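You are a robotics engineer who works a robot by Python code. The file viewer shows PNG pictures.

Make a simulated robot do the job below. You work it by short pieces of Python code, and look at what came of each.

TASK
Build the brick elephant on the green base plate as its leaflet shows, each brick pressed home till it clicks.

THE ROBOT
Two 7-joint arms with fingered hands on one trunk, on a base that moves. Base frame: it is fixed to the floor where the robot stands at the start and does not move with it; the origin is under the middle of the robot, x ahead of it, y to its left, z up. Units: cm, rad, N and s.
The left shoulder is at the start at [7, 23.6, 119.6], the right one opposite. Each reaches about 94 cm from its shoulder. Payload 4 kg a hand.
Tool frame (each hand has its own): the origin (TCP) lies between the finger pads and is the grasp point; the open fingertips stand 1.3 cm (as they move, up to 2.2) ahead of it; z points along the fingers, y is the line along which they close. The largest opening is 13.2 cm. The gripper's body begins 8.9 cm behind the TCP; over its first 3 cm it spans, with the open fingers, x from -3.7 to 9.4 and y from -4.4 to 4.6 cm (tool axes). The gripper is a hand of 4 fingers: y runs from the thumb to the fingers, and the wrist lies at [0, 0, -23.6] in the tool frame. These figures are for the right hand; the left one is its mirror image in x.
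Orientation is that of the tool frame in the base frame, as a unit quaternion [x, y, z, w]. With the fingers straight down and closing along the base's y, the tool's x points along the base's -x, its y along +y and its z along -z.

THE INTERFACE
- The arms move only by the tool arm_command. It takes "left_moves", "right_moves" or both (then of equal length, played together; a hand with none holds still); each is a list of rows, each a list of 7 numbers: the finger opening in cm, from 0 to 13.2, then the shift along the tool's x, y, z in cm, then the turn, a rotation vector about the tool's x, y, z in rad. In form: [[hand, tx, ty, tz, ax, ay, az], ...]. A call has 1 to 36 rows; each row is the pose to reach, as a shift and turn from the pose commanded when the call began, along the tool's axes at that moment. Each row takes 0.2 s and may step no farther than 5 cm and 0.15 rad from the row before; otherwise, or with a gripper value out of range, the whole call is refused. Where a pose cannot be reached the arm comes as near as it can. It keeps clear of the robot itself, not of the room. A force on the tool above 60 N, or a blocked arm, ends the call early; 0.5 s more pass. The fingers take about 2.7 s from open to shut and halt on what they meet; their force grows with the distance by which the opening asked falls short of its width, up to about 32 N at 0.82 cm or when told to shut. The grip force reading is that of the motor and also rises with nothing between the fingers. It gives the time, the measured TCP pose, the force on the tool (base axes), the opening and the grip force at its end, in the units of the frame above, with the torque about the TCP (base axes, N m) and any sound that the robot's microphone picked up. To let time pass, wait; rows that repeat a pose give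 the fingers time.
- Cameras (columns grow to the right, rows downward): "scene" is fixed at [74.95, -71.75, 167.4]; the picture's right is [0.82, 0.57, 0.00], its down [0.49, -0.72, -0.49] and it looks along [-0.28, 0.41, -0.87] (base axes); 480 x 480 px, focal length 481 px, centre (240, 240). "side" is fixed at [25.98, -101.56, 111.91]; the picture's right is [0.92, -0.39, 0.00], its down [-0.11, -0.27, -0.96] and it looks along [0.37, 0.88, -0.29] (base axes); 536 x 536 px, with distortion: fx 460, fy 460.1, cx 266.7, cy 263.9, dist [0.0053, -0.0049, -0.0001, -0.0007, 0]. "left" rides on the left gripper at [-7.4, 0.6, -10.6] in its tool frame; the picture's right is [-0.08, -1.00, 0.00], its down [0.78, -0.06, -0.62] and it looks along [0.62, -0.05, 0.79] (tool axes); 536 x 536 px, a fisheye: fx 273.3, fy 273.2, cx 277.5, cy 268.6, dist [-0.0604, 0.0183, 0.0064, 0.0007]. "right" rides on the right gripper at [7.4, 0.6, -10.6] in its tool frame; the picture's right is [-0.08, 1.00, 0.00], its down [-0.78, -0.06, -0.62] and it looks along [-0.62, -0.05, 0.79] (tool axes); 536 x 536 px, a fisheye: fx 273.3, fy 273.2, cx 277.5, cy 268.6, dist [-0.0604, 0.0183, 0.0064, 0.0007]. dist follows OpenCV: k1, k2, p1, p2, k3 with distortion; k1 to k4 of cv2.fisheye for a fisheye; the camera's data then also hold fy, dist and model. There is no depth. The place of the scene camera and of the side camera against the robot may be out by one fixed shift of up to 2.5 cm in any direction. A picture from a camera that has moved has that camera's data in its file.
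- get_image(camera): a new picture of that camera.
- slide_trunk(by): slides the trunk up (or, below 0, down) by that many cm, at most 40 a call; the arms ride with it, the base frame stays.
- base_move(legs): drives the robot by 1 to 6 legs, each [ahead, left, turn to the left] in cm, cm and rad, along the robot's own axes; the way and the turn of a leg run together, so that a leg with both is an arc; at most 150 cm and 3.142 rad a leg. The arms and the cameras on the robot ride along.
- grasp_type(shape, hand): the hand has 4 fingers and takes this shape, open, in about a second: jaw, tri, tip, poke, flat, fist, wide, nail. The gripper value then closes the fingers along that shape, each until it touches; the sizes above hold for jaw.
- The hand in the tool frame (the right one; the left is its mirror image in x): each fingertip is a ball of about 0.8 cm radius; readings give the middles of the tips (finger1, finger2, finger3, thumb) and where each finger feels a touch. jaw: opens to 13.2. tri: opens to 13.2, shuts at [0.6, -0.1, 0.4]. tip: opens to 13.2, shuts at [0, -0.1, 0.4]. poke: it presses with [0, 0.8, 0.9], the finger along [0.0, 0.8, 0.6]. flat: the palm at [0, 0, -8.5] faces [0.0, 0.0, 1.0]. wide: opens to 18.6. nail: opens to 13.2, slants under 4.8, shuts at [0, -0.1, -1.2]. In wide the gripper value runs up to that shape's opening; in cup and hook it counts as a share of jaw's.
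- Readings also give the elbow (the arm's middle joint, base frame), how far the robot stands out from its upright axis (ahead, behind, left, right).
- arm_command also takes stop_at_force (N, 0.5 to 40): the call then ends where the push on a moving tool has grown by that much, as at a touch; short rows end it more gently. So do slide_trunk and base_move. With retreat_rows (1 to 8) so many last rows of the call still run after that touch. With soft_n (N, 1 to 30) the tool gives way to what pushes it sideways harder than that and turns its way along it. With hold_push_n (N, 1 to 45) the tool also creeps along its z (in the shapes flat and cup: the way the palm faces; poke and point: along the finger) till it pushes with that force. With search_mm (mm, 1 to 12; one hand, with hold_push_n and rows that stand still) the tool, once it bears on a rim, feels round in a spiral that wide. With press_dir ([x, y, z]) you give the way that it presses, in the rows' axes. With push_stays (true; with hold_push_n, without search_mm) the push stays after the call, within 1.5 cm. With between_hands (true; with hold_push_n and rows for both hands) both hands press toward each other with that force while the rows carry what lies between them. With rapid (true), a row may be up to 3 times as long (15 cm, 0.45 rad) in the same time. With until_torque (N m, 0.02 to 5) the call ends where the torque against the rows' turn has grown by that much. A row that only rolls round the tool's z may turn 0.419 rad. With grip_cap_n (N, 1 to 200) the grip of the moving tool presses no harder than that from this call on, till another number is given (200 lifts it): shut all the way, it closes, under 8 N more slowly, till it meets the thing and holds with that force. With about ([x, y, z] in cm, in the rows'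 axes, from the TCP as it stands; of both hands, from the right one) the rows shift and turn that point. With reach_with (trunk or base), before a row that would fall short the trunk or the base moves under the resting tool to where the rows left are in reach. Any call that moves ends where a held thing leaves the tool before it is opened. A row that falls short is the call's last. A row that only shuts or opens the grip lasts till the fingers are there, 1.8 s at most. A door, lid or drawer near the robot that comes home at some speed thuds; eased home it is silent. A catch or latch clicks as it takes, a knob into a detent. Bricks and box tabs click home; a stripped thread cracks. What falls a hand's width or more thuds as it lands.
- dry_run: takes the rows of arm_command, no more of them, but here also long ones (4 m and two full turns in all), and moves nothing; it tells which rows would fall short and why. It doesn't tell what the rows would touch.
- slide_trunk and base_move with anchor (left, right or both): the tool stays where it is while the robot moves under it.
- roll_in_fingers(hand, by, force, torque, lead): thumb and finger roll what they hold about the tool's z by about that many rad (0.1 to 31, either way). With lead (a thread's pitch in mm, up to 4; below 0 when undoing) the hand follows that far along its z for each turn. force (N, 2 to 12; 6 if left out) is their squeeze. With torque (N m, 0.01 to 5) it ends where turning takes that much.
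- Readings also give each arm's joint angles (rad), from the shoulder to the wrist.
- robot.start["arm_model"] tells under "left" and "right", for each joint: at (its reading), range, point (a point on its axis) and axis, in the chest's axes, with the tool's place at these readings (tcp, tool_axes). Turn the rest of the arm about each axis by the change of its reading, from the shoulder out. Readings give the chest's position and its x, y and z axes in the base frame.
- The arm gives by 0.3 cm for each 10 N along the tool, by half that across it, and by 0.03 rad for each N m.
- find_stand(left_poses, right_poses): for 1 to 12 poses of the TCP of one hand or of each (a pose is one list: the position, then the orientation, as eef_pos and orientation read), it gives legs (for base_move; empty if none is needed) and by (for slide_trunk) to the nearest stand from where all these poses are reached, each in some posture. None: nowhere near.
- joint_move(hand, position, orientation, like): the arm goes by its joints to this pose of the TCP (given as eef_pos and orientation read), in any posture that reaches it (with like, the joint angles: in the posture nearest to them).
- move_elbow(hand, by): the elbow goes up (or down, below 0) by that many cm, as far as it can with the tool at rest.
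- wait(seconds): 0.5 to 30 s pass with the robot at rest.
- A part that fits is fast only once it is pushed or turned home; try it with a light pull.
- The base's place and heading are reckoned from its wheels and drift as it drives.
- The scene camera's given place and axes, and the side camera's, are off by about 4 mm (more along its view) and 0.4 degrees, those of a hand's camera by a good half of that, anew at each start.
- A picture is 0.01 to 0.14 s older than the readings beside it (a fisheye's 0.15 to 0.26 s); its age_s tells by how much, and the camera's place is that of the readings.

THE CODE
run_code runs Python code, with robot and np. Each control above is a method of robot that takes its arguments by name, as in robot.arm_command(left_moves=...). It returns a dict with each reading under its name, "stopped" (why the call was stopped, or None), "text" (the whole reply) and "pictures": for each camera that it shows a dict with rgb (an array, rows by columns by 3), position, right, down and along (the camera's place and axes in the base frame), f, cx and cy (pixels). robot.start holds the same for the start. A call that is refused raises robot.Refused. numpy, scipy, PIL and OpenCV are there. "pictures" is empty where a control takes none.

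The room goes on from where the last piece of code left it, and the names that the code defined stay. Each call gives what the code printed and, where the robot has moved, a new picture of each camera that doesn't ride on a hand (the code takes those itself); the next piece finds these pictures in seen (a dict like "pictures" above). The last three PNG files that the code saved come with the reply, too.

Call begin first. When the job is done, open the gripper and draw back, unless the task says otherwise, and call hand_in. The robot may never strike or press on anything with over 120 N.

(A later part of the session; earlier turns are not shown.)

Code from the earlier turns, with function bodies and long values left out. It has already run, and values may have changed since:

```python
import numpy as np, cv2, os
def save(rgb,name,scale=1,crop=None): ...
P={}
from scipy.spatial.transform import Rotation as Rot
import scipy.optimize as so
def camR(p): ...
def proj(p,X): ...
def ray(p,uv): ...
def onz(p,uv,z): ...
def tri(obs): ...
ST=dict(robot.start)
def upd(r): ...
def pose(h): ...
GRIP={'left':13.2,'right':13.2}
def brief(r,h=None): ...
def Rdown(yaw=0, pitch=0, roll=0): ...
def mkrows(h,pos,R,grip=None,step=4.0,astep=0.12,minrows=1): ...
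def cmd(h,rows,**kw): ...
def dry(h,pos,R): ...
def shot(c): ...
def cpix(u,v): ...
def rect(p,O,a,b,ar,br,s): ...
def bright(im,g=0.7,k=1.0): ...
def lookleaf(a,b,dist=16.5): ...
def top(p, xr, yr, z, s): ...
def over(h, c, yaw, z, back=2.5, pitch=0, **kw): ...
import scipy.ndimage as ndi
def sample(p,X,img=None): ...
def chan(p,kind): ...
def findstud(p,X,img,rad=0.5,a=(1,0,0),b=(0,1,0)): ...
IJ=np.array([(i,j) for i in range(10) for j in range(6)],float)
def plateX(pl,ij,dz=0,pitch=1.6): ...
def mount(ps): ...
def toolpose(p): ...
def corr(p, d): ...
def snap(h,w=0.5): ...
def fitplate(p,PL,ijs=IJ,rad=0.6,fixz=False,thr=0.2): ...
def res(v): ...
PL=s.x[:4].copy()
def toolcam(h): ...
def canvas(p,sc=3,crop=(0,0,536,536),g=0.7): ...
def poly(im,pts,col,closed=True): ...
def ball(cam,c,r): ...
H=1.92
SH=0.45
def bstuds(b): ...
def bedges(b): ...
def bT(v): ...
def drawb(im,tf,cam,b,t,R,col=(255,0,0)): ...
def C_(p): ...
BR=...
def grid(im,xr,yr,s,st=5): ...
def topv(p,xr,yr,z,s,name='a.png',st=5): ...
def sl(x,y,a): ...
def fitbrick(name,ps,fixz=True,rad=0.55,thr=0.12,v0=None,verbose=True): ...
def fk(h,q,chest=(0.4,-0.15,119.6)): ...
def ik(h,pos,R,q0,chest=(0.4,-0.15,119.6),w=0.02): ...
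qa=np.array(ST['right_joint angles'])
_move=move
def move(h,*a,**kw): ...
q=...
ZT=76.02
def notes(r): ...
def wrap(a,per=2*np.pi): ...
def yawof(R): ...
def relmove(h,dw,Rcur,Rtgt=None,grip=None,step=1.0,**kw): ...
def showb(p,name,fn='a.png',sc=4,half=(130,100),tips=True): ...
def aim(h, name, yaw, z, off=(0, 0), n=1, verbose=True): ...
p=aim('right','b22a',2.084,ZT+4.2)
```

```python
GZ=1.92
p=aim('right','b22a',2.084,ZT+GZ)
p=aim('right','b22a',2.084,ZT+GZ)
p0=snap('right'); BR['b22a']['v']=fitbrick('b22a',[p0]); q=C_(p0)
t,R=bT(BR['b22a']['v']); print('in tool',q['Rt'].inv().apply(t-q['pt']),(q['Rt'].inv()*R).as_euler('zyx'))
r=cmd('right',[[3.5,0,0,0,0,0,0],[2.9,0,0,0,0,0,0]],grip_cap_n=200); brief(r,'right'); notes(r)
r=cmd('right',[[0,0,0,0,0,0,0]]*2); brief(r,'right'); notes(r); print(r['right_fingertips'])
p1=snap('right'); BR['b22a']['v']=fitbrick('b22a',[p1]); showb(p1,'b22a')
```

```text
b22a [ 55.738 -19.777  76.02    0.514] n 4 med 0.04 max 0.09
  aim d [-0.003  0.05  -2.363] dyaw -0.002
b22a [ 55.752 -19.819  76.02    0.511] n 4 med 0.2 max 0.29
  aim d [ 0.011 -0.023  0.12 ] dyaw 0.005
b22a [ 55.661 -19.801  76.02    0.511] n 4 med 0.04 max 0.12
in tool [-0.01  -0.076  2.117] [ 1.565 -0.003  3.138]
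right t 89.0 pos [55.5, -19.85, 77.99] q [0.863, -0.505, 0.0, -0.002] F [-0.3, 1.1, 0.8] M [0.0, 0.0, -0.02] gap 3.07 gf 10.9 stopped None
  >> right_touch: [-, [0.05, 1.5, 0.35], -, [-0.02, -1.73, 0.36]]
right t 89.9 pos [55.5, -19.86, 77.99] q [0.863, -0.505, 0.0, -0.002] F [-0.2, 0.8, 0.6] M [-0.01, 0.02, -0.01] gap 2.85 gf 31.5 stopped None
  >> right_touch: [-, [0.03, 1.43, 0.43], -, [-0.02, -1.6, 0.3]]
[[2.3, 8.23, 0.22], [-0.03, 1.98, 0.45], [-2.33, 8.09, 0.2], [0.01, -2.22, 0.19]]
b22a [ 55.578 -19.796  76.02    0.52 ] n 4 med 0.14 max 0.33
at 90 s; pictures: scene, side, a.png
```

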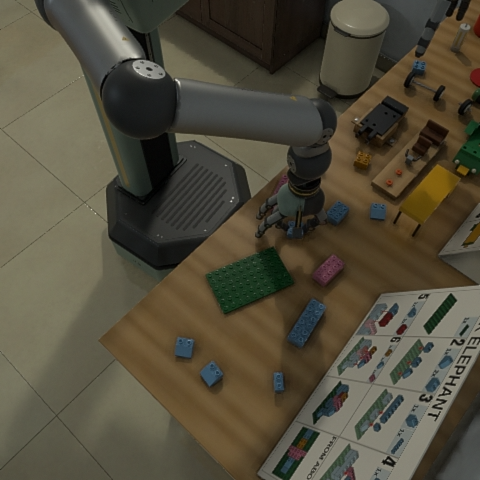

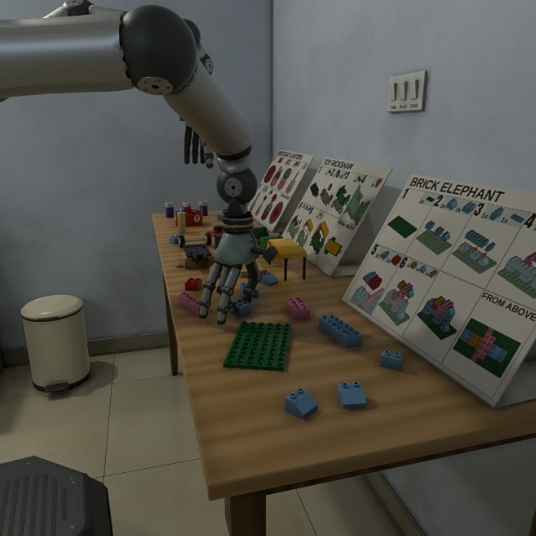

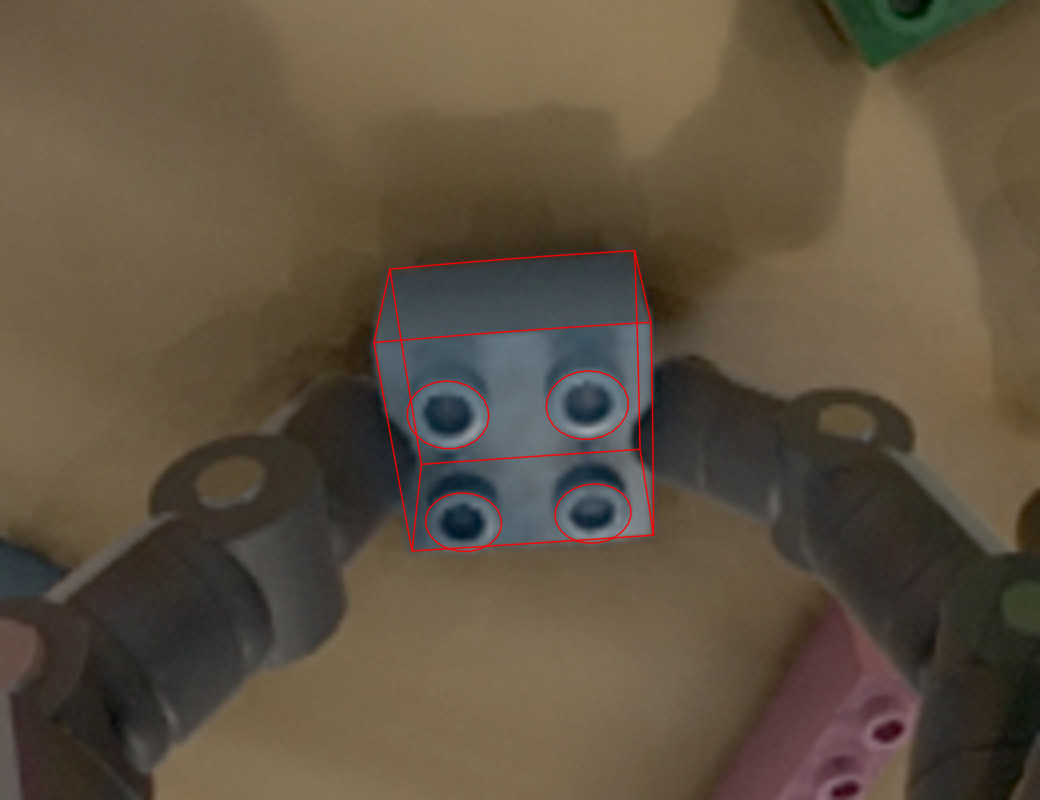

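```python
def faces(b):
    nx,ny=b['n']; a=nx*0.8-0.01; c=ny*0.8-0.01
    prof=[(-a,0),(a,0),(a,0.5),(0,H),(-a,H)] if b.get('slope') else [(-a,0),(a,0),(a,H),(-a,H)]
    F=[]; n=len(prof)
    for k in range(n):
        (x,z),(x2,z2)=prof[k],prof[(k+1)%n]; nn=np.array([z2-z,0,-(x2-x)]); F.append((np.array([x,0,z]),nn/np.linalg.norm(nn)))
    F+= [(np.array([0,-c,0]),np.array([0,-1.,0])),(np.array([0,c,0]),np.array([0,1.,0]))]
    E=[]
    for k in range(n):
        (x,z),(x2,z2)=prof[k],prof[(k+1)%n]
        E+=[((x,-c,z),(x,c,z),k,(k-1)%n),((x,-c,z),(x2,-c,z2),k,n),((x,c,z),(x2,c,z2),k,n+1)]
    return F,E
def edgepts(cam,rgb,b,t,R,rng=3.0,balls=(),minz=None):
    F,E=faces(b); cb=R.inv().apply(cam['position']-t); out=[]
    vis=[((cb-o)@n)/np.linalg.norm(cb-o) for o,n in F]
    img=cv2.GaussianBlur(np.log(np.asarray(rgb).astype(np.float32)+12),(0,0),0.5); img=cv2.GaussianBlur(np.asarray(rgb).astype(np.float32),(0,0),0.5)
    st=bstuds(b)
    occ=[(s_-[0,0,0.2],0.66) for s_ in st]+[(R.inv().apply(np.array(c)-t),r_) for c,r_ in balls]
    for A,B,f1,f2 in E:
        if max(vis[f1],vis[f2])<0.08: continue
        if 0<min(vis[f1],vis[f2])<0.08: continue
        A=np.array(A);B=np.array(B); L_=np.linalg.norm(B-A)
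        if L_<0.8: continue
        for s_ in np.linspace(0.25,L_-0.25,int(L_/0.25)):
            X=A+(B-A)*s_/L_; d=cb-X; d/=np.linalg.norm(d); ok=True
            for c,r_ in occ:
                w=c-X; 
                if np.linalg.norm(w-(w@d)*d)<r_ and w@d>-r_: ok=False;break
            if not ok: continue
            u=proj(cam,t+R.apply([X,X+(B-A)/L_*0.05])); tg=u[1]-u[0]; tg/=np.linalg.norm(tg); nn=np.array([-tg[1],tg[0]])
            ss=np.arange(-rng-1,rng+1.01,0.25); pts=(u[0]+ss[:,None,None]*nn+np.array([-1.5,-0.5,0.5,1.5])[None,:,None]*tg).astype(np.float32)
            pr=np.stack([ndi.map_coordinates(img[...,c_],[pts[...,1],pts[...,0]],order=1,mode='nearest').mean(1) for c_ in range(3)],1)
            g=np.linalg.norm(pr[6:]-pr[:-6],axis=1); s2=ss[3:-3]; k=g.argmax()
            if k<2 or k>len(g)-3 or g[k]<5: continue
            w=np.clip(g-0.6*g[k],0,None)*(abs(s2-s2[k])<1.3); off=(w*s2).sum()/w.sum()
            out.append((X,u[0]+off*nn,nn,g[k]))
    return out
def fit6(cam,p,b,t0,R0,st=(0.3,0.3,0.15),sr=(0.04,0.04,0.1),balls=(),verbose=True,rad=0.45):
    cam=dict(cam); cam['rgb']=p['rgb']; img=chan(p,b['col']); t,R=t0,R0; x=np.zeros(6)
    for it in range(3):
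        so_=[]
        for s_ in bstuds(b):
            uv,sc=findstud(cam,t+R.apply(s_),img,rad if it==0 else 0.25,R.apply([1,0,0]),R.apply([0,1,0]))
            if uv is not None and sc>0.12: so_.append((s_,uv))
        ed=edgepts(cam,p['rgb'],b,t,R,3.0 if it<2 else 2.0,balls) if it>0 else []
        def pz(x):
            Rn=Rot.from_rotvec(x[3:])*R0; c=t0+R0.apply([0,0,1.5])+x[:3]; return c-Rn.apply([0,0,1.5]),Rn
        def f(x,full=True):
            t,R=pz(x); r=[]
            if so_: r.append(((proj(cam,t+R.apply(np.array([s[0] for s in so_])))-np.array([s[1] for s in so_]))/0.25).ravel())
            if ed: r.append(((proj(cam,t+R.apply(np.array([e[0] for e in ed])))-np.array([e[1] for e in ed]))*np.array([e[2] for e in ed])).sum(1)/0.6)
            r=np.concatenate(r); r=np.sign(r)*np.sqrt(2*np.log1p(r*r/2))
            return np.r_[r,x[:3]/np.array(st),x[3:]/np.array(sr)] if full else r
        s=so.least_squares(f,x); x=s.x; t,R=pz(x)
    if verbose:
        sd=np.sqrt(np.diag(np.linalg.inv(s.jac.T@s.jac)))
        print('  fit6 t',t,'drot',x[3:],'studs',len(so_),'edges',len(ed),'rms',round(float(np.sqrt(np.mean(f(x,False)**2))),2),'sd',sd)
    return t,R,ed
HELD={}
def tipballs(h):
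    ft=ST[h+'_fingertips']; return [(ft[1],1.0),(ft[3],1.1),(np.array(ft[1])+[0,0.7,-0.8],1.0),(np.array(ft[3])+[0,-0.7,-0.8],1.1)]
def sethold(h,name,p):
    q=C_(p); t,R=bT(BR[name]['v']); HELD[h]=dict(name=name,t=q['Rt'].inv().apply(t-q['pt']),R=q['Rt'].inv()*R)
    HELD[h]['R0']=HELD[h]['R']; HELD[h]['t0']=HELD[h]['t'].copy()
def inhand(h,p,fn=None,verbose=True):
    d=HELD[h]; b=BR[d['name']]; cam=toolcam(h)
    t,R,ed=fit6(cam,p,b,d['t'],d['R'],balls=tipballs(h),verbose=verbose); d['t'],d['R']=t,R
    if verbose: print('  in hand: up axis in tool',R.apply([0,0,1]),'x axis',R.apply([1,0,0]))
    if fn:
        c=proj(cam,t+R.apply([0,0,1]))[0].astype(int); im,tf=canvas(p,4,(c[0]-130,max(0,c[1]-120),c[0]+130,c[1]+100),0.6); drawb(im,tf,cam,b,t,R)
        for e in ed: cv2.circle(im,tuple(np.round(tf(e[1])).astype(int).tolist()),1,(255,255,0),-1)
        save(im,fn)
sethold('right','b22a',p0); inhand('right',p0); inhand('right',p1)
relmove('right',np.array([0,0,4.]),pose('right')[1])
ZP=PL[2]-SH
def target(ic,jc,layer): return plateX(PL,[[ic,jc]],-SH+layer*H)[0]
tg=target(4.5,2.5,0)
move('right',tg+[0,0,2.05+3.5],Rdown(PL[3]))
p=snap('right'); inhand('right',p,'a.png'); print(ST['right_fingertips'],ST['right_gripper_force'])
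```

```text
fit6 t [-0.128 -0.094  2.228] drot [ 0.005 -0.014  0.008] studs 4 edges 45 rms 0.42 sd [0.018 0.007 0.03  0.008 0.006 0.006]
  in hand: up axis in tool [ 0.012  0.001 -1.   ] x axis [ 0.004 -1.    -0.001]
  fit6 t [-0.106 -0.065  2.127] drot [ 0.019 -0.002 -0.001] studs 4 edges 41 rms 0.39 sd [0.019 0.006 0.03  0.008 0.006 0.005]
  in hand: up axis in tool [ 0.014  0.019 -1.   ] x axis [ 0.003 -1.    -0.019]
right t 94.1 pos [53.98, -34.73, 81.98] q [-0.5, 0.866, 0.0, -0.001] F [0.4, -0.2, -0.7] M [0.01, -0.04, -0.01] gap 2.85 gf 32.1 stopped None
  >> right_touch: [-, [-0.06, 1.46, 0.34], -, [-0.03, -1.5, 0.26]]
  fit6 t [-0.082 -0.051  2.128] drot [ 0.001  0.017 -0.005] studs 4 edges 46 rms 0.58 sd [0.019 0.006 0.033 0.008 0.007 0.005]
  in hand: up axis in tool [-0.003  0.02  -1.   ] x axis [-0.003 -1.    -0.02 ]
[[2.32, 7.61, 0.38], [-0.03, 1.98, 0.45], [-2.27, 7.79, 0.28], [0.01, -2.22, 0.19]] 32.2
at 95 s; pictures: scene, side, a.png
```

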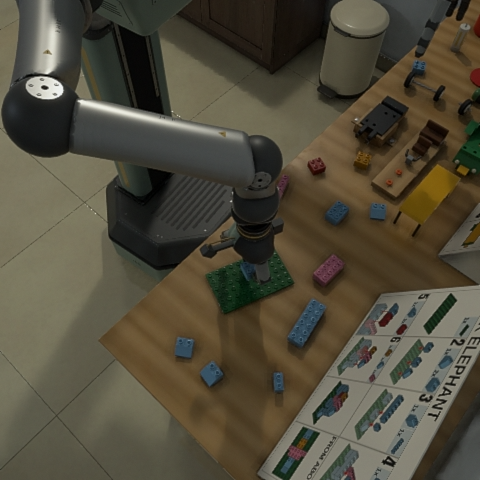

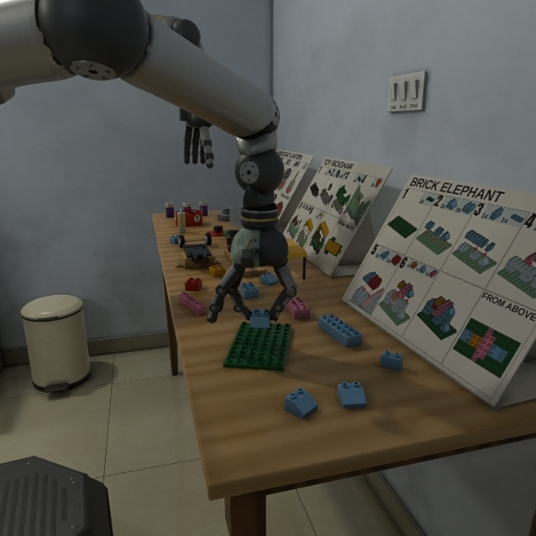

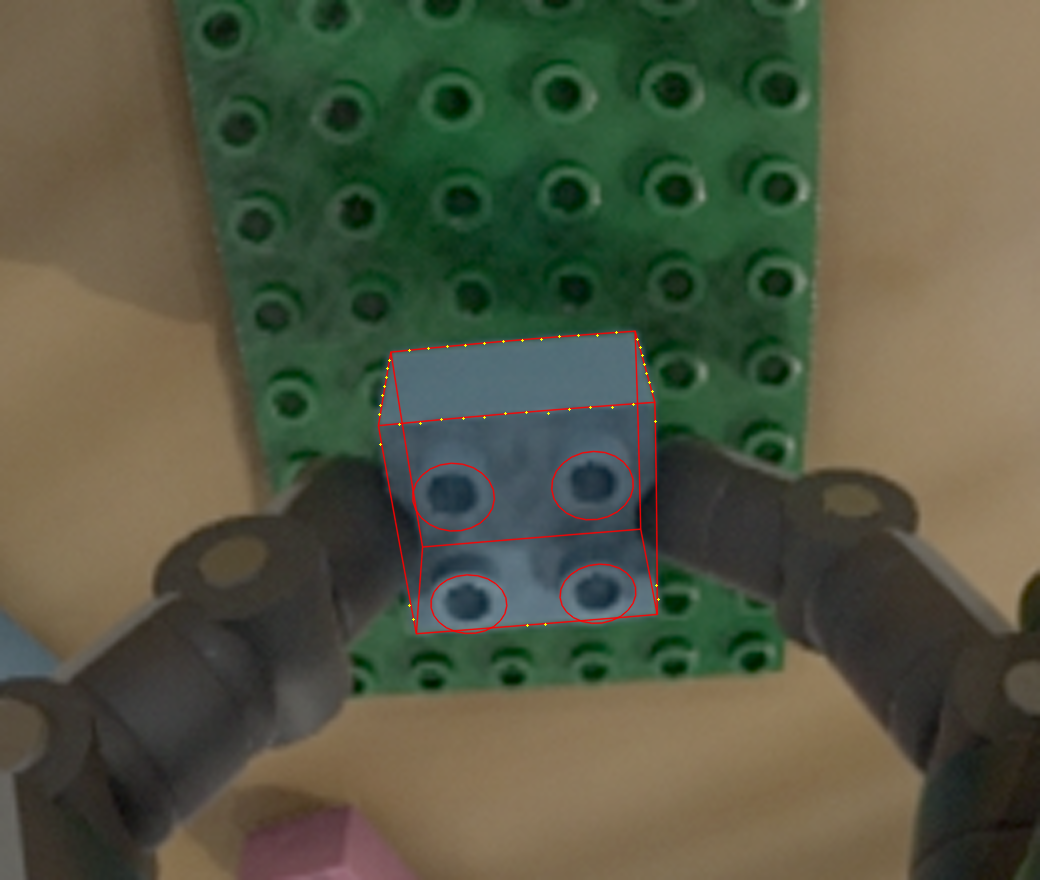

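```python
def fitplate(p,PL,ijs=IJ,rad=0.6,fixz=False,thr=0.22,ret=False):
    img=chan(p,'green'); a=np.asarray(p['rgb']).astype(np.float32); gm=((a[...,1]>1.25*a[...,0])&(a[...,1]>1.12*a[...,2])).astype(np.float32)
    ang=np.linspace(0,2*np.pi,16,endpoint=False); ring=0.5*np.stack([np.cos(ang),np.sin(ang),0*ang],1)
    v=np.array(PL,float)
    for it in range(2):
        o=[]
        for ij,X in zip(ijs,plateX(v,ijs)):
            if sample(p,(X+ring)[None],gm).mean()<(0.6 if it==0 else 0.85): continue
            uv,s=findstud(p,X,img,rad if it==0 else 0.2)
            if uv is not None and s>thr: o.append((*ij,*uv,s))
        o=np.array(o)
        def full(w): return np.array([w[0],w[1],PL[2] if fixz else w[2],w[3]])
        f=lambda w:(proj(p,plateX(full(w),o[:,:2]))-o[:,2:4]).ravel()
        s=so.least_squares(f,v,loss='cauchy',f_scale=0.4); v=full(s.x)
    return v,o,np.median(abs(s.fun))
BUILT=[]
def measure(h,ic,jc,layer,byaw,fn=None,refit=True,verbose=True,p=None):
    global PL
    if p is None: p=snap(h)
    q=C_(p)
    if refit: inhand(h,p,None,verbose=False)
    v,o,e=fitplate(q,PL)
    d=HELD[h]; tb=q['pt']+q['Rt'].apply(d['t']); Rb=q['Rt']*d['R']
    tg=plateX(v,[[ic,jc]],-SH+layer*H)[0]; Rg=Rot.from_euler('z',v[3]+byaw)
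    err=Rot.from_euler('z',v[3]).inv().apply(tb-tg); er=Rot.from_euler('z',v[3]).inv().apply((Rb*Rg.inv()).as_rotvec())
    if verbose: print('  err(i,j,z)',err,'rot',er,'| plate',v-PL,len(o),round(float(e),2),'| in hand',d['t'],'F',ST.get(h+'_mean force'))
    if fn:
        c=proj(q,tb+[0,0,1])[0].astype(int); im,tf=canvas(p,4,(max(0,c[0]-130),max(0,c[1]-120),c[0]+130,c[1]+100),0.6)
        drawb(im,tf,q,BR[d['name']],tb,Rb)
        for u in proj(q,plateX(v,o[:,:2])): cv2.circle(im,tuple(np.round(tf(u)).astype(int).tolist()),2,(255,255,0),-1)
        save(im,fn)
    return dict(p=p,q=q,v=v,tb=tb,Rb=Rb,tg=tg,Rg=Rg,err=err,er=er)
def servo(h,m,above,gain=1.0,rot=True):
    q=m['q']; d=HELD[h]
    Rt=m['Rg']*d['R'].inv() if rot else q['Rt']
    pt=m['tg']+[0,0,above]-Rt.apply(d['t'])
    return relmove(h,(pt-q['pt'])*gain,q['Rt'],Rt)
def nearyaw(h,sym):
    Rb=pose(h)[1]*HELD[h]['R']; x=Rb.apply([1,0,0]); a=np.arctan2(x[1],x[0])-PL[3]; return np.round(a/sym)*sym
by=nearyaw('right',np.pi/2); print(by)
A=('right',4.5,2.5,0,by)
m=measure(*A); servo('right',m,1.5)
m=measure(*A); servo('right',m,0.8)
m=measure(*A); servo('right',m,0.65)
m=measure(*A,fn='a.png')
```

```text
-1.5707963267948966
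  err(i,j,z) [ 0.209 -0.118  3.335] rot [-0.024  0.004  0.006] | plate [-0.065  0.004  0.08  -0.001] 33 0.11 | in hand [-0.082 -0.056  2.132] F [-0.3, -0.03, -0.47]
  err(i,j,z) [0.041 0.046 1.571] rot [0.003 0.003 0.002] | plate [-0.039 -0.173  0.012 -0.002] 35 0.14 | in hand [-0.073 -0.056  2.115] F [0.13, -0.2, 0.04]
  err(i,j,z) [-0.004  0.048  0.718] rot [0.001 0.007 0.   ] | plate [ 0.07  -0.039 -0.077 -0.002] 37 0.14 | in hand [-0.072 -0.058  2.117] F [0.21, -0.22, -0.3]
  err(i,j,z) [ 0.084 -0.001  0.706] rot [-0.002 -0.002 -0.009] | plate [-0.101 -0.188  0.086 -0.001] 35 0.14 | in hand [-0.069 -0.057  2.117] F [0.32, 0.29, -0.27]
at 98 s; pictures: scene, side, a.png
```

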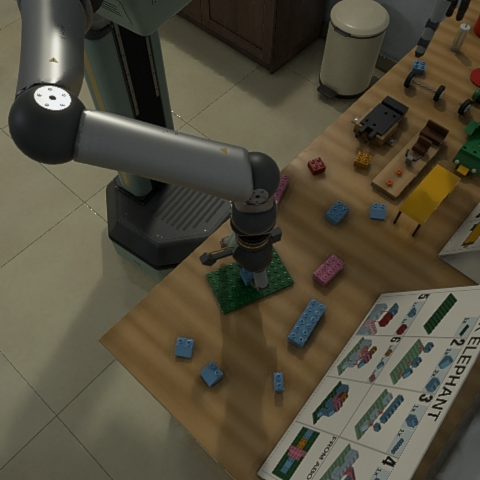

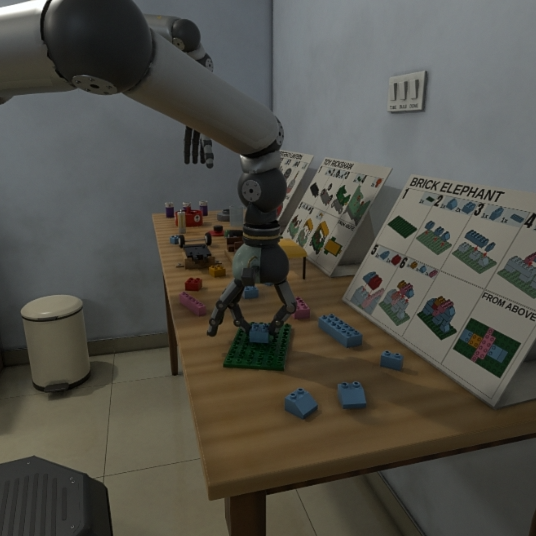

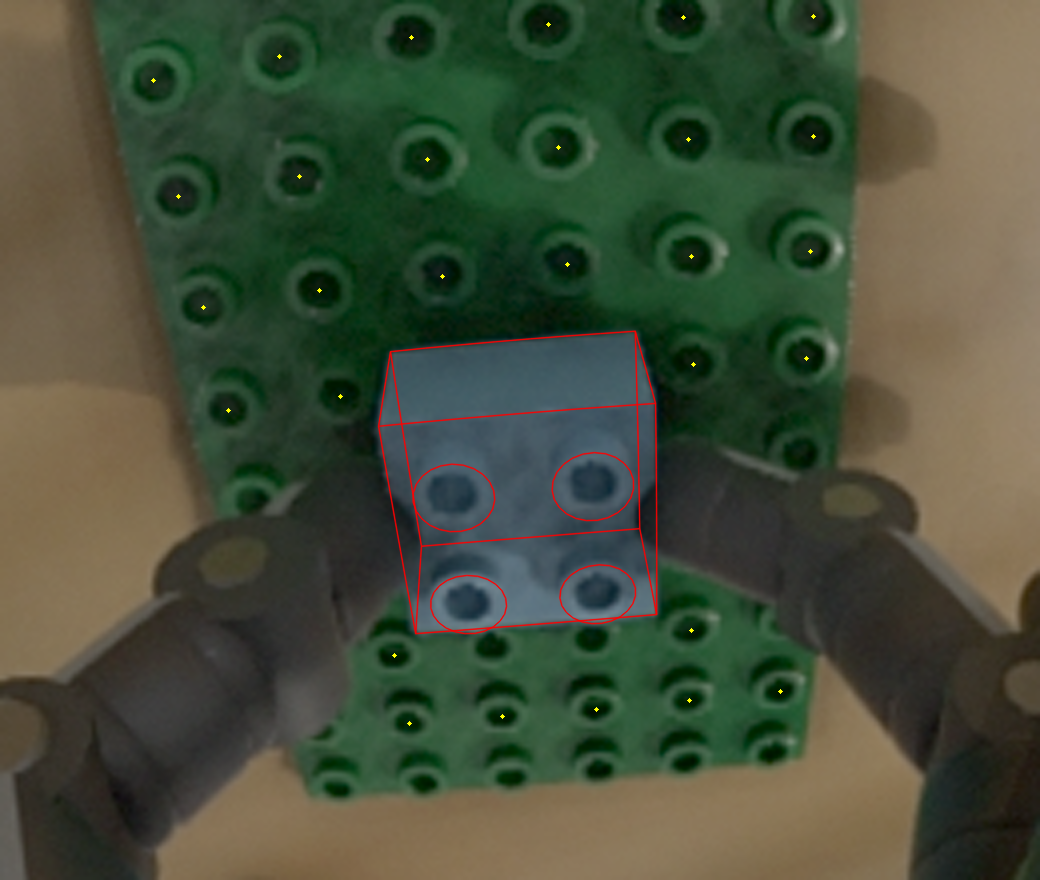

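```python
def lower(h,m,depth,force=4,step=0.08,lat=1.0):
    q=m['q']; dl=(m['tg']-m['tb'])*[1,1,0]*lat; n=int(np.ceil(depth/step))
    rows=[[GRIP[h],*q['Rt'].inv().apply(dl*min(1,(k+1)/2)+[0,0,-depth*(k+1)/n]),0,0,0] for k in range(n)]
    r=cmd(h,rows,stop_at_force=force); brief(r,h); notes(r); return r
lower('right',m,0.9)
m=measure(*A,fn='a.png')
```

```text
right t 100.9 pos [53.78, -35.07, 79.03] q [-0.495, 0.869, 0.012, -0.002] F [-0.4, -0.9, 0.0] M [0.0, 0.01, 0.02] gap 2.85 gf 31.4 stopped stopped in row 10 (right hand): the force on the tool changed by as much as was asked; the commanded pose now lies on the row's line, as far along as the tool got
  >> right_touch: [-, [0.08, 1.49, 0.33], -, [0.03, -1.66, 0.33]]
  >> stopped in row 10 (right hand): the force on the tool changed by as much as was asked; the commanded pose now lies on the row's line, as far along as the tool got
  err(i,j,z) [ 0.047 -0.012  0.299] rot [-0.    -0.001  0.001] | plate [-0.033 -0.159  0.091 -0.009] 37 0.12 | in hand [-0.072 -0.054  2.115] F [0.21, -0.15, 0.11]
at 101 s; pictures: scene, side, a.png
```

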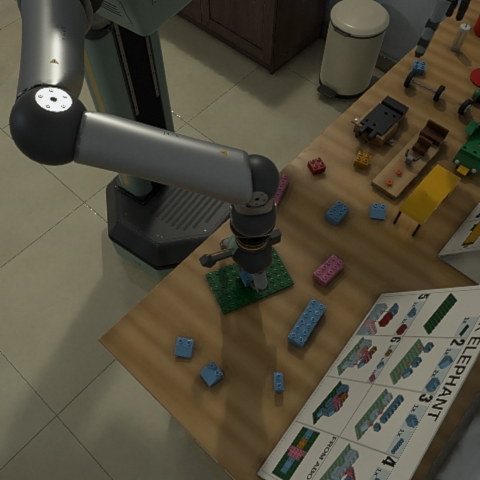

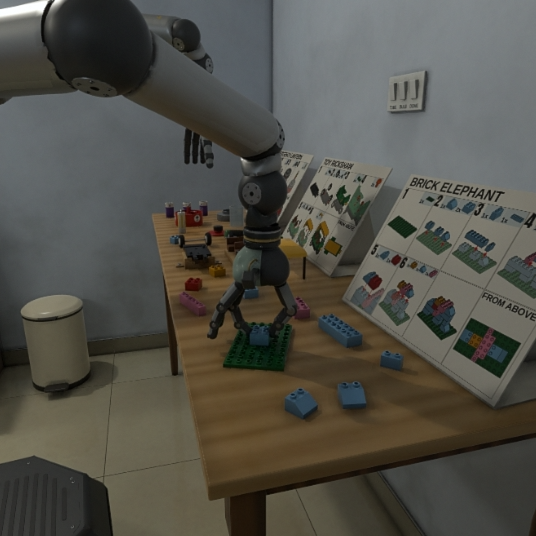

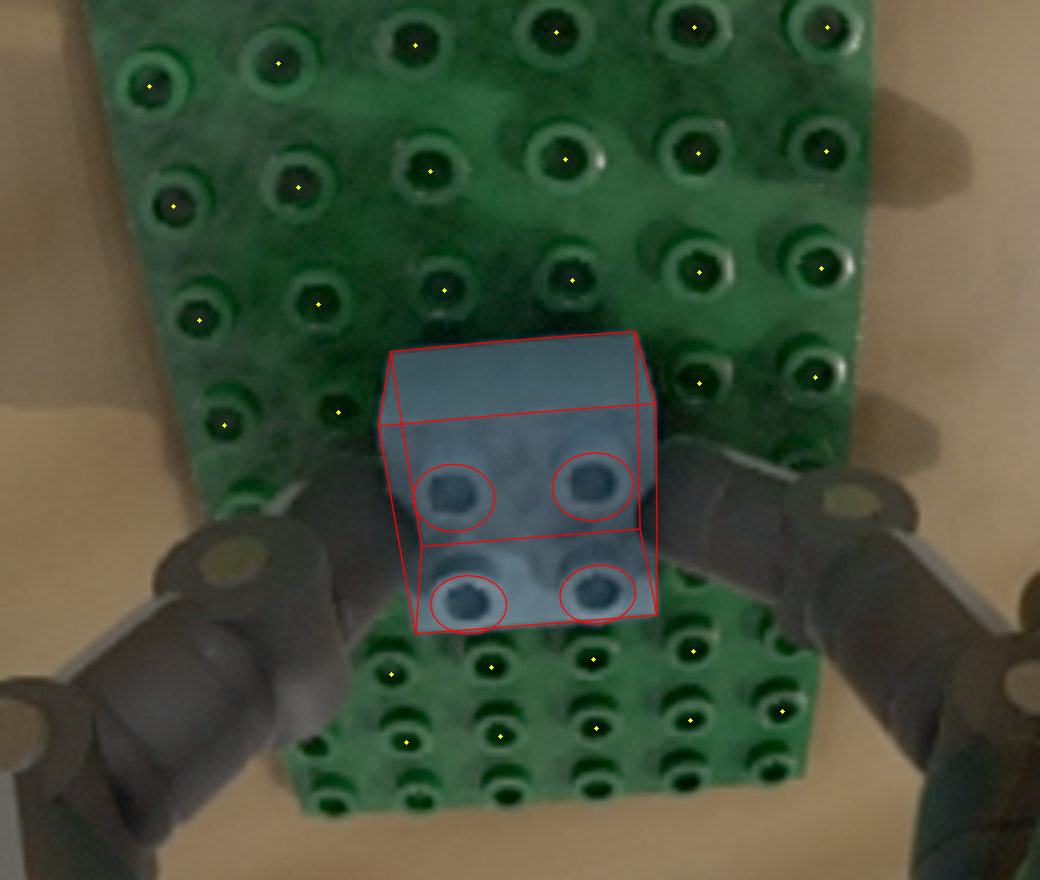

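```python
def press(h,m,F,n=8,**kw):
    dirn=m['q']['Rt'].inv().apply([0,0,-1.])
    r=cmd(h,[[GRIP[h],0,0,0,0,0,0]]*n,hold_push_n=F,**kw); brief(r,h); notes(r); print('  mean F',r.get(h+'_mean force')); return r
r=press('right',m,15)
m=measure(*A,fn='a.png')
print(r.keys())
```

```text
right t 103.1 pos [54.04, -34.97, 78.42] q [-0.493, 0.87, 0.01, -0.001] F [-0.8, -0.5, 14.0] M [0.01, 0.04, 0.02] gap 2.94 gf 31.7 stopped None
  >> right_touch: [-, [-0.01, 1.63, 0.44], -, [0.0, -1.56, 0.14]]
  >> heard: click
  mean F [-1.22, -1.18, 11.39]
  err(i,j,z) [ 0.073 -0.004 -0.084] rot [0.    0.004 0.005] | plate [-0.069 -0.183 -0.054 -0.01 ] 38 0.15 | in hand [-0.065 -0.019  2.03 ] F [-1.69, -2.11, 13.97]
dict_keys(['stopped', 'text', 'time', 'left_eef_pos', 'left_orientation', 'left_contact_force', 'left_mean force', 'left_moment', 'left_finger_gap', 'left_gripper_force', 'left_shape', 'left_fingertips', 'left_joint angles', 'left_elbow', 'right_eef_pos', 'right_orientation', 'right_contact_force', 'right_mean force', 'right_moment', 'right_finger_gap', 'right_gripper_force', 'right_shape', 'right_fingertips', 'right_touch', 'right_joint angles', 'right_elbow', "right joints allow a turn about the tool's z of", 'trunk travel left (down, up)', 'robot x, y, heading', 'stands out', 'chest position', 'chest axes', 'heard', 'pictures'])
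at 104 s; pictures: scene, side, a.png
```

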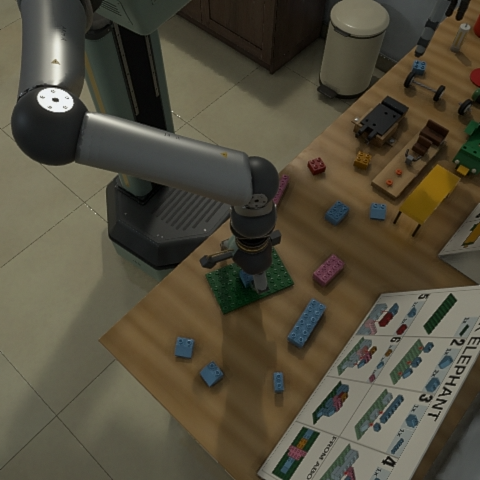

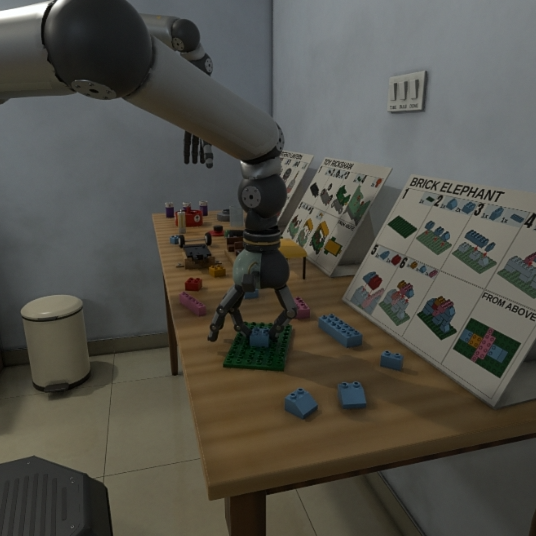

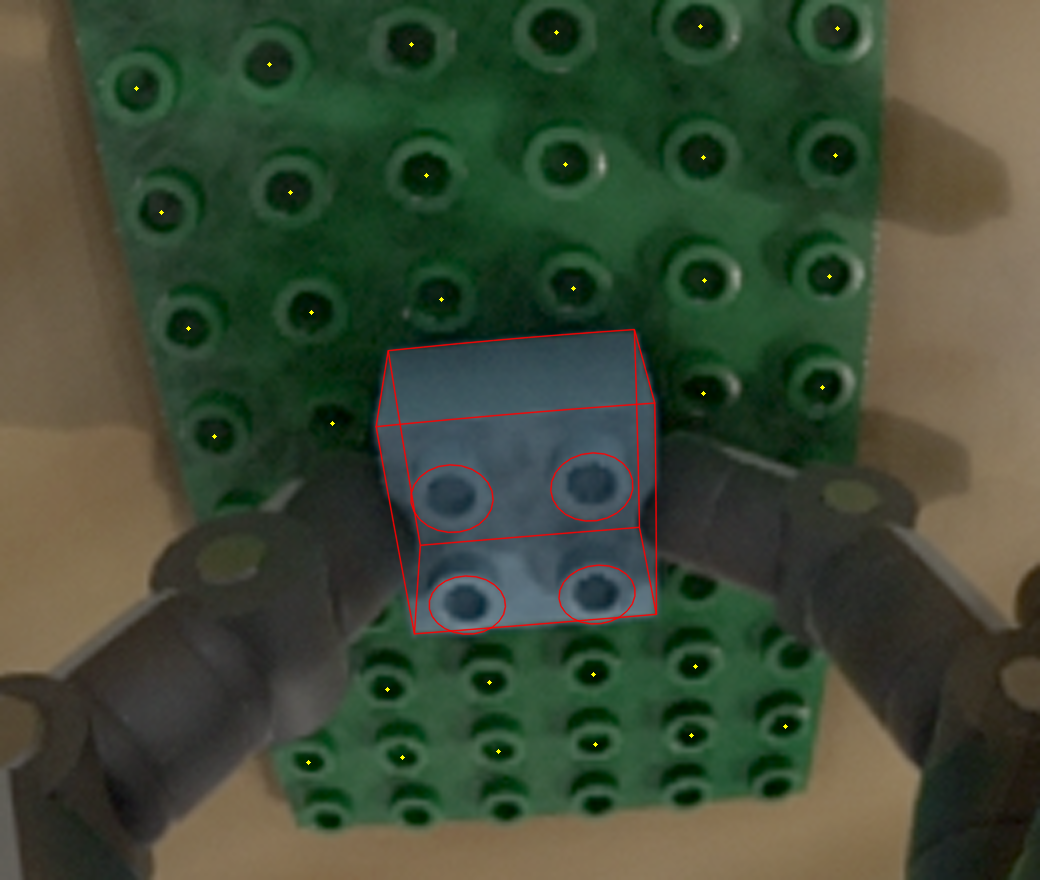

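```python
def release(h,m,F,opening,up=4.0):
    Rt=m['q']['Rt']; back=max(0,(F-3)*0.03)
    d=Rt.inv().apply([0,0,back])
    r=cmd(h,[[GRIP[h],*d,0,0,0]]); print('  eased F',r[h+'_contact_force'])
    r=cmd(h,[[opening,0,0,0,0,0,0]]*2); print('  open F',r[h+'_contact_force'],r[h+'_finger_gap']); notes(r)
    r=relmove(h,np.array([0,0,up]),Rt,step=0.7); notes(r); brief(r,h)
def showbuild(p,fn='a.png',sc=3,update=True,half=(190,170),draw=True):
    global PL
    q=C_(p); v,o,e=fitplate(q,PL); print('  plate',v,v-PL,len(o),round(float(e),2))
    c=proj(q,v[:3]+[0,0,2])[0].astype(int); im,tf=canvas(p,sc,(max(0,c[0]-half[0]),max(0,c[1]-half[1]),min(536,c[0]+half[0]),min(536,c[1]+half[1])),0.6)
    if draw:
      for name,ic,jc,layer,by in BUILT:
        drawb(im,tf,q,BR[name],plateX(v,[[ic,jc]],-SH+layer*H)[0],Rot.from_euler('z',v[3]+by))
    save(im,fn)
    if update: PL=np.array([v[0],v[1],PL[2],v[3]])
    return v
def check(p,k=-1):
    q=C_(p); v,o,e=fitplate(q,PL); name,ic,jc,layer,by=BUILT[k]
    tg=plateX(v,[[ic,jc]],-SH+layer*H)[0]; Rg=Rot.from_euler('z',v[3]+by)
    t,R,ed=fit6(q,p,BR[name],tg,Rg,verbose=False); Rp=Rot.from_euler('z',v[3]).inv()
    print('  check',name,Rp.apply(t-tg),Rp.apply((R*Rg.inv()).as_rotvec()))
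release('right',m,14,4.6)
BUILT.append(('b22a',4.5,2.5,0,by))
p=snap('right'); showbuild(p); check(p)
```

```text
eased F [-1.1, -2.1, 10.5]
  open F [0.3, 0.9, -0.2] 4.58
right t 107.6 pos [53.81, -34.98, 82.18] q [-0.495, 0.869, 0.012, -0.002] F [0.1, 0.0, -0.1] M [0.0, 0.02, -0.02] gap 4.6 gf 0.1 stopped None
  plate [ 54.042 -34.867  77.102   1.034] [ 0.125 -0.044  0.111 -0.01 ] 44 0.1
  check b22a [ 0.047 -0.032 -0.025] [-0.011 -0.015 -0.002]
at 108 s; pictures: scene, side, a.png
```

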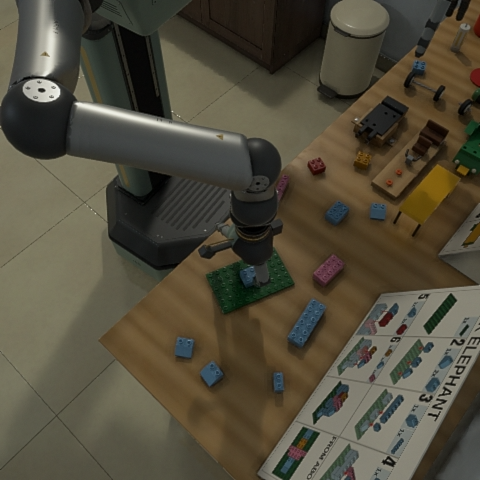

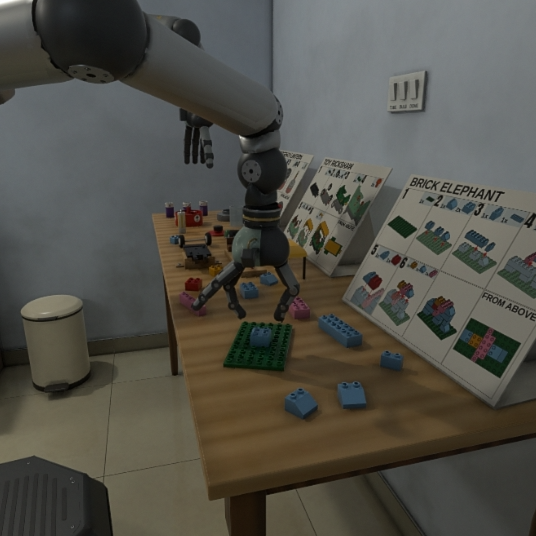

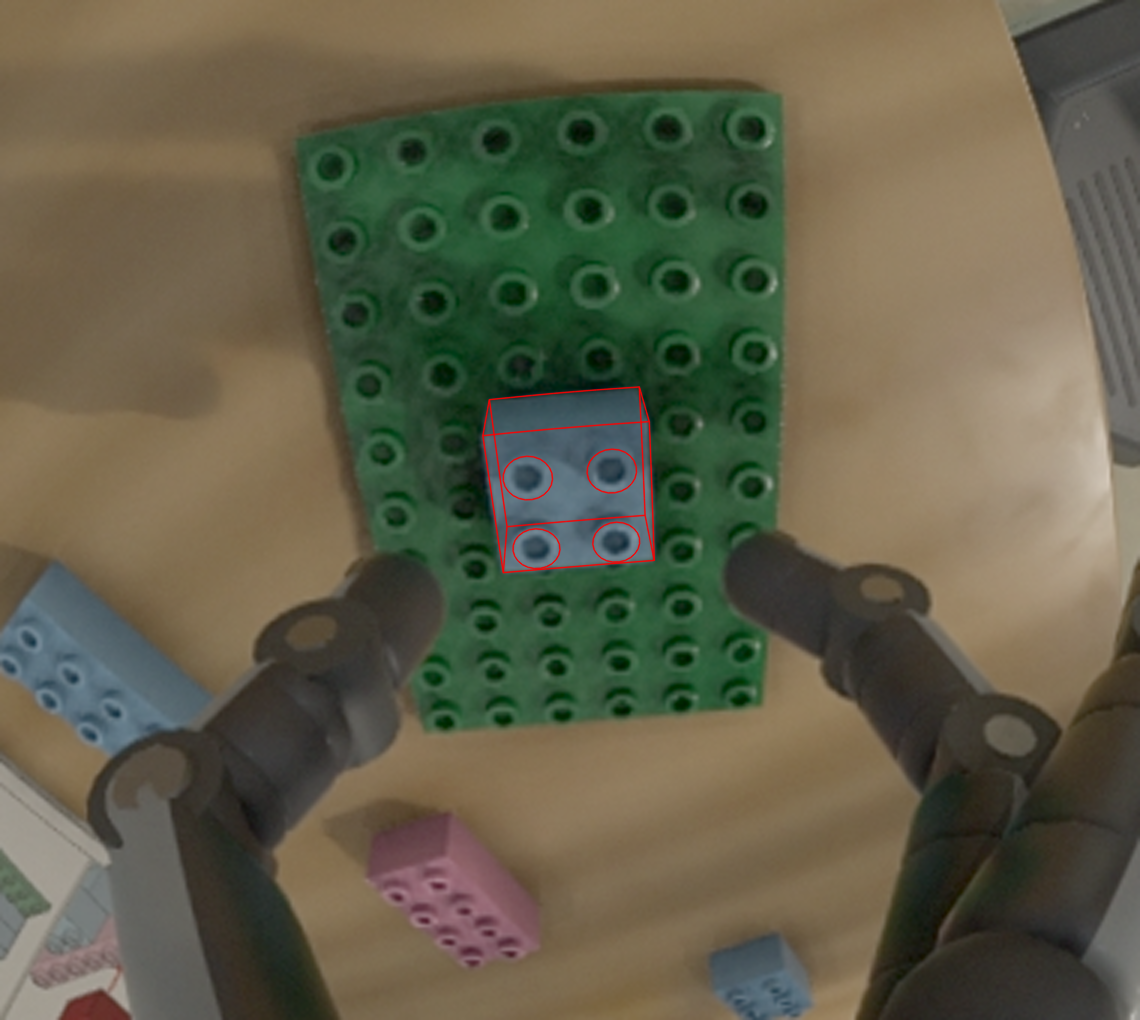

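```python
def locate(h,name,p,verbose=True):
    b=BR[name]; q=C_(p)
    v=fitbrick(name,[p],verbose=False); t,R=bT(v)
    t,R,ed=fit6(q,p,b,t,R,st=(0.3,0.3,0.05),sr=(0.003,0.003,0.1),balls=[(q['pt']+q['Rt'].apply(c),r_) for c,r_ in tipballs(h)],verbose=False)
    x=R.apply([1,0,0]); b['v']=np.array([t[0],t[1],ZT,np.arctan2(x[1],x[0])]); b['t']=t
    if verbose: print('  ',name,b['v'],'z',round(t[2],2),'edges',len(ed))
    return q,t
def aim(h,name,yaw,z,off=(0,0),verbose=True,gain=1.0):
    b=BR[name]; p=snap(h); q,t=locate(h,name,p,verbose)
    yw=yaw+wrap(b['v'][3]-yaw,np.pi/2); Rt=Rdown(yw); R=bT(b['v'])[1]
    tgt=t+R.apply([off[0],off[1],0])-Rt.apply([0,-0.06,0]); tgt[2]=t[2]+0.04+z-ZT
    d=tgt-q['pt']
    if verbose: print('   aim d',d,'dyaw',round(wrap(yw-yawof(q['Rt'])),3))
    relmove(h,d*gain,q['Rt'],Rt)
    return p
def hover(h,name,yaw,opening,off=(0,0),z0=86):
    b=BR[name]; t,R=bT(b['v']); c=t+R.apply([off[0],off[1],0])
    p0,R0=pose(h)
    if p0[2]<z0-0.5: move(h,[p0[0],p0[1],z0],R0,verbose=False)
    # turn the way that the wrist allows: yaw is taken unwrapped
    y0=YAW[h]; n=int(np.ceil(abs(yaw-y0)/1.6)) or 1; p0=pose(h)[0]; c[2]=z0
    for k in range(1,n+1): r=move(h,p0+(c-p0)*k/n,Rdown(y0+(yaw-y0)*k/n),grip=opening,verbose=(k==n))
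    YAW[h]=yaw; print(ST[h+'_joint angles'])
    aim(h,name,yaw,ZT+4.6,off); p=aim(h,name,yaw,ZT+4.0,off); showb(p,name)
YAW={'right':1.04,'left':0.0}
hover('right','s2',-1.14,4.6,(-0.4,0))
```

```text
right t 114.2 pos [51.8, -53.76, 86.23] q [0.541, 0.841, -0.002, 0.002] F [-0.8, 0.5, 0.0] M [-0.04, -0.01, -0.02] gap 4.59 gf 0.0 stopped None
[1.873, 1.152, -2.054, 1.372, -1.389, 0.152, 1.347]
   s2 [ 51.995 -54.149  76.02   -1.142] z 76.0 edges 85
   aim d [ 0.005 -0.122 -5.594] dyaw -0.0
   s2 [ 51.859 -54.163  76.02   -1.141] z 75.97 edges 83
   aim d [ 0.001 -0.027 -0.684] dyaw 0.0
at 117 s; pictures: scene, side, a.png
```

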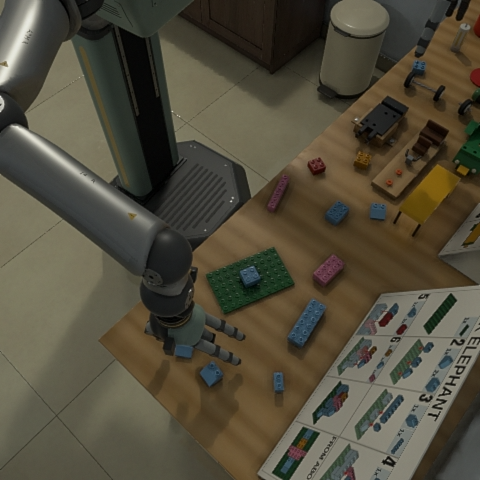

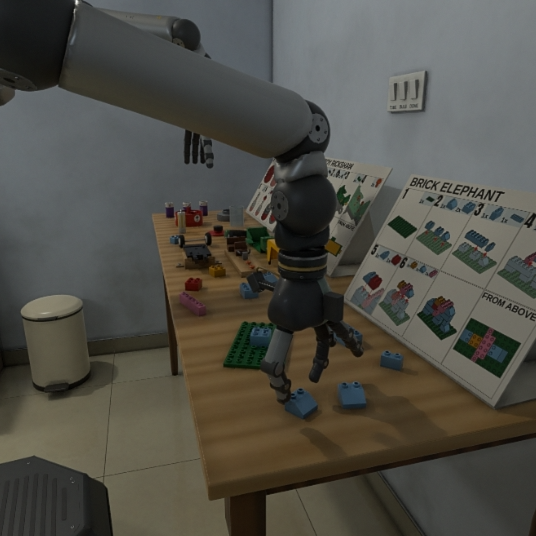

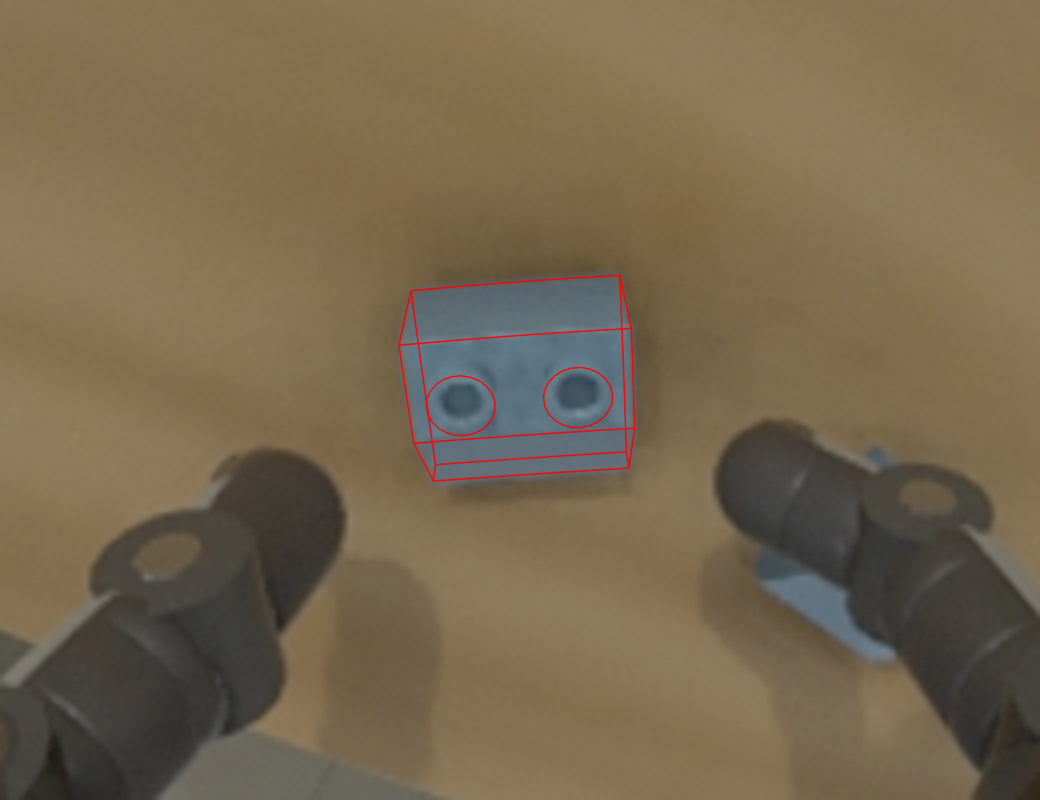

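```python
import inspect
TOE=0.5
def prof_(b):
    nx,ny=b['n']; a=nx*0.8-0.02; c=ny*0.8-0.02
    return ([(-a,0),(a,0),(a,TOE),(0,H),(-a,H)] if b.get('slope') else [(-a,0),(a,0),(a,H),(-a,H)]),c
def faces(b):
    prof,c=prof_(b); F=[]; n=len(prof)
    for k in range(n):
        (x,z),(x2,z2)=prof[k],prof[(k+1)%n]; nn=np.array([z2-z,0,-(x2-x)]); F.append((np.array([x,0,z]),nn/np.linalg.norm(nn)))
    F+= [(np.array([0,-c,0]),np.array([0,-1.,0])),(np.array([0,c,0]),np.array([0,1.,0]))]
    E=[]
    for k in range(n):
        (x,z),(x2,z2)=prof[k],prof[(k+1)%n]
        E+=[((x,-c,z),(x,c,z),k,(k-1)%n),((x,-c,z),(x2,-c,z2),k,n),((x,c,z),(x2,c,z2),k,n+1)]
    return F,E
def bedges(b): return np.array([(e[0],e[1]) for e in faces(b)[1]],float)
p=snap('right'); q=C_(p)
for TOE in (0.5,0.6,0.7,0.8,0.9):
    print(TOE,end=' '); t,R=bT(BR['s2']['v']); fit6(q,p,BR['s2'],t,R,st=(0.3,0.3,0.1),sr=(0.003,0.003,0.1))
save(bright(P['side']['rgb']),'b.png',10,(275,370,385,430))
```

```text
0.5   fit6 t [ 51.952 -54.208  75.99 ] drot [-0.003 -0.002  0.007] studs 2 edges 81 rms 0.87 sd [0.009 0.019 0.035 0.003 0.003 0.006]
0.6   fit6 t [ 51.956 -54.218  75.947] drot [-0.002 -0.001  0.008] studs 2 edges 81 rms 0.7 sd [0.009 0.018 0.034 0.003 0.003 0.006]
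0.7   fit6 t [ 51.962 -54.231  75.875] drot [-0.    -0.001  0.009] studs 2 edges 79 rms 0.62 sd [0.009 0.018 0.033 0.003 0.003 0.006]
0.8   fit6 t [ 51.966 -54.242  75.804] drot [0.001 0.    0.01 ] studs 2 edges 78 rms 0.67 sd [0.009 0.019 0.035 0.003 0.003 0.006]
0.9   fit6 t [ 51.972 -54.247  75.776] drot [0.002 0.    0.013] studs 2 edges 78 rms 0.86 sd [0.009 0.019 0.037 0.003 0.003 0.006]
at 118 s; pictures: scene, side, b.png
```

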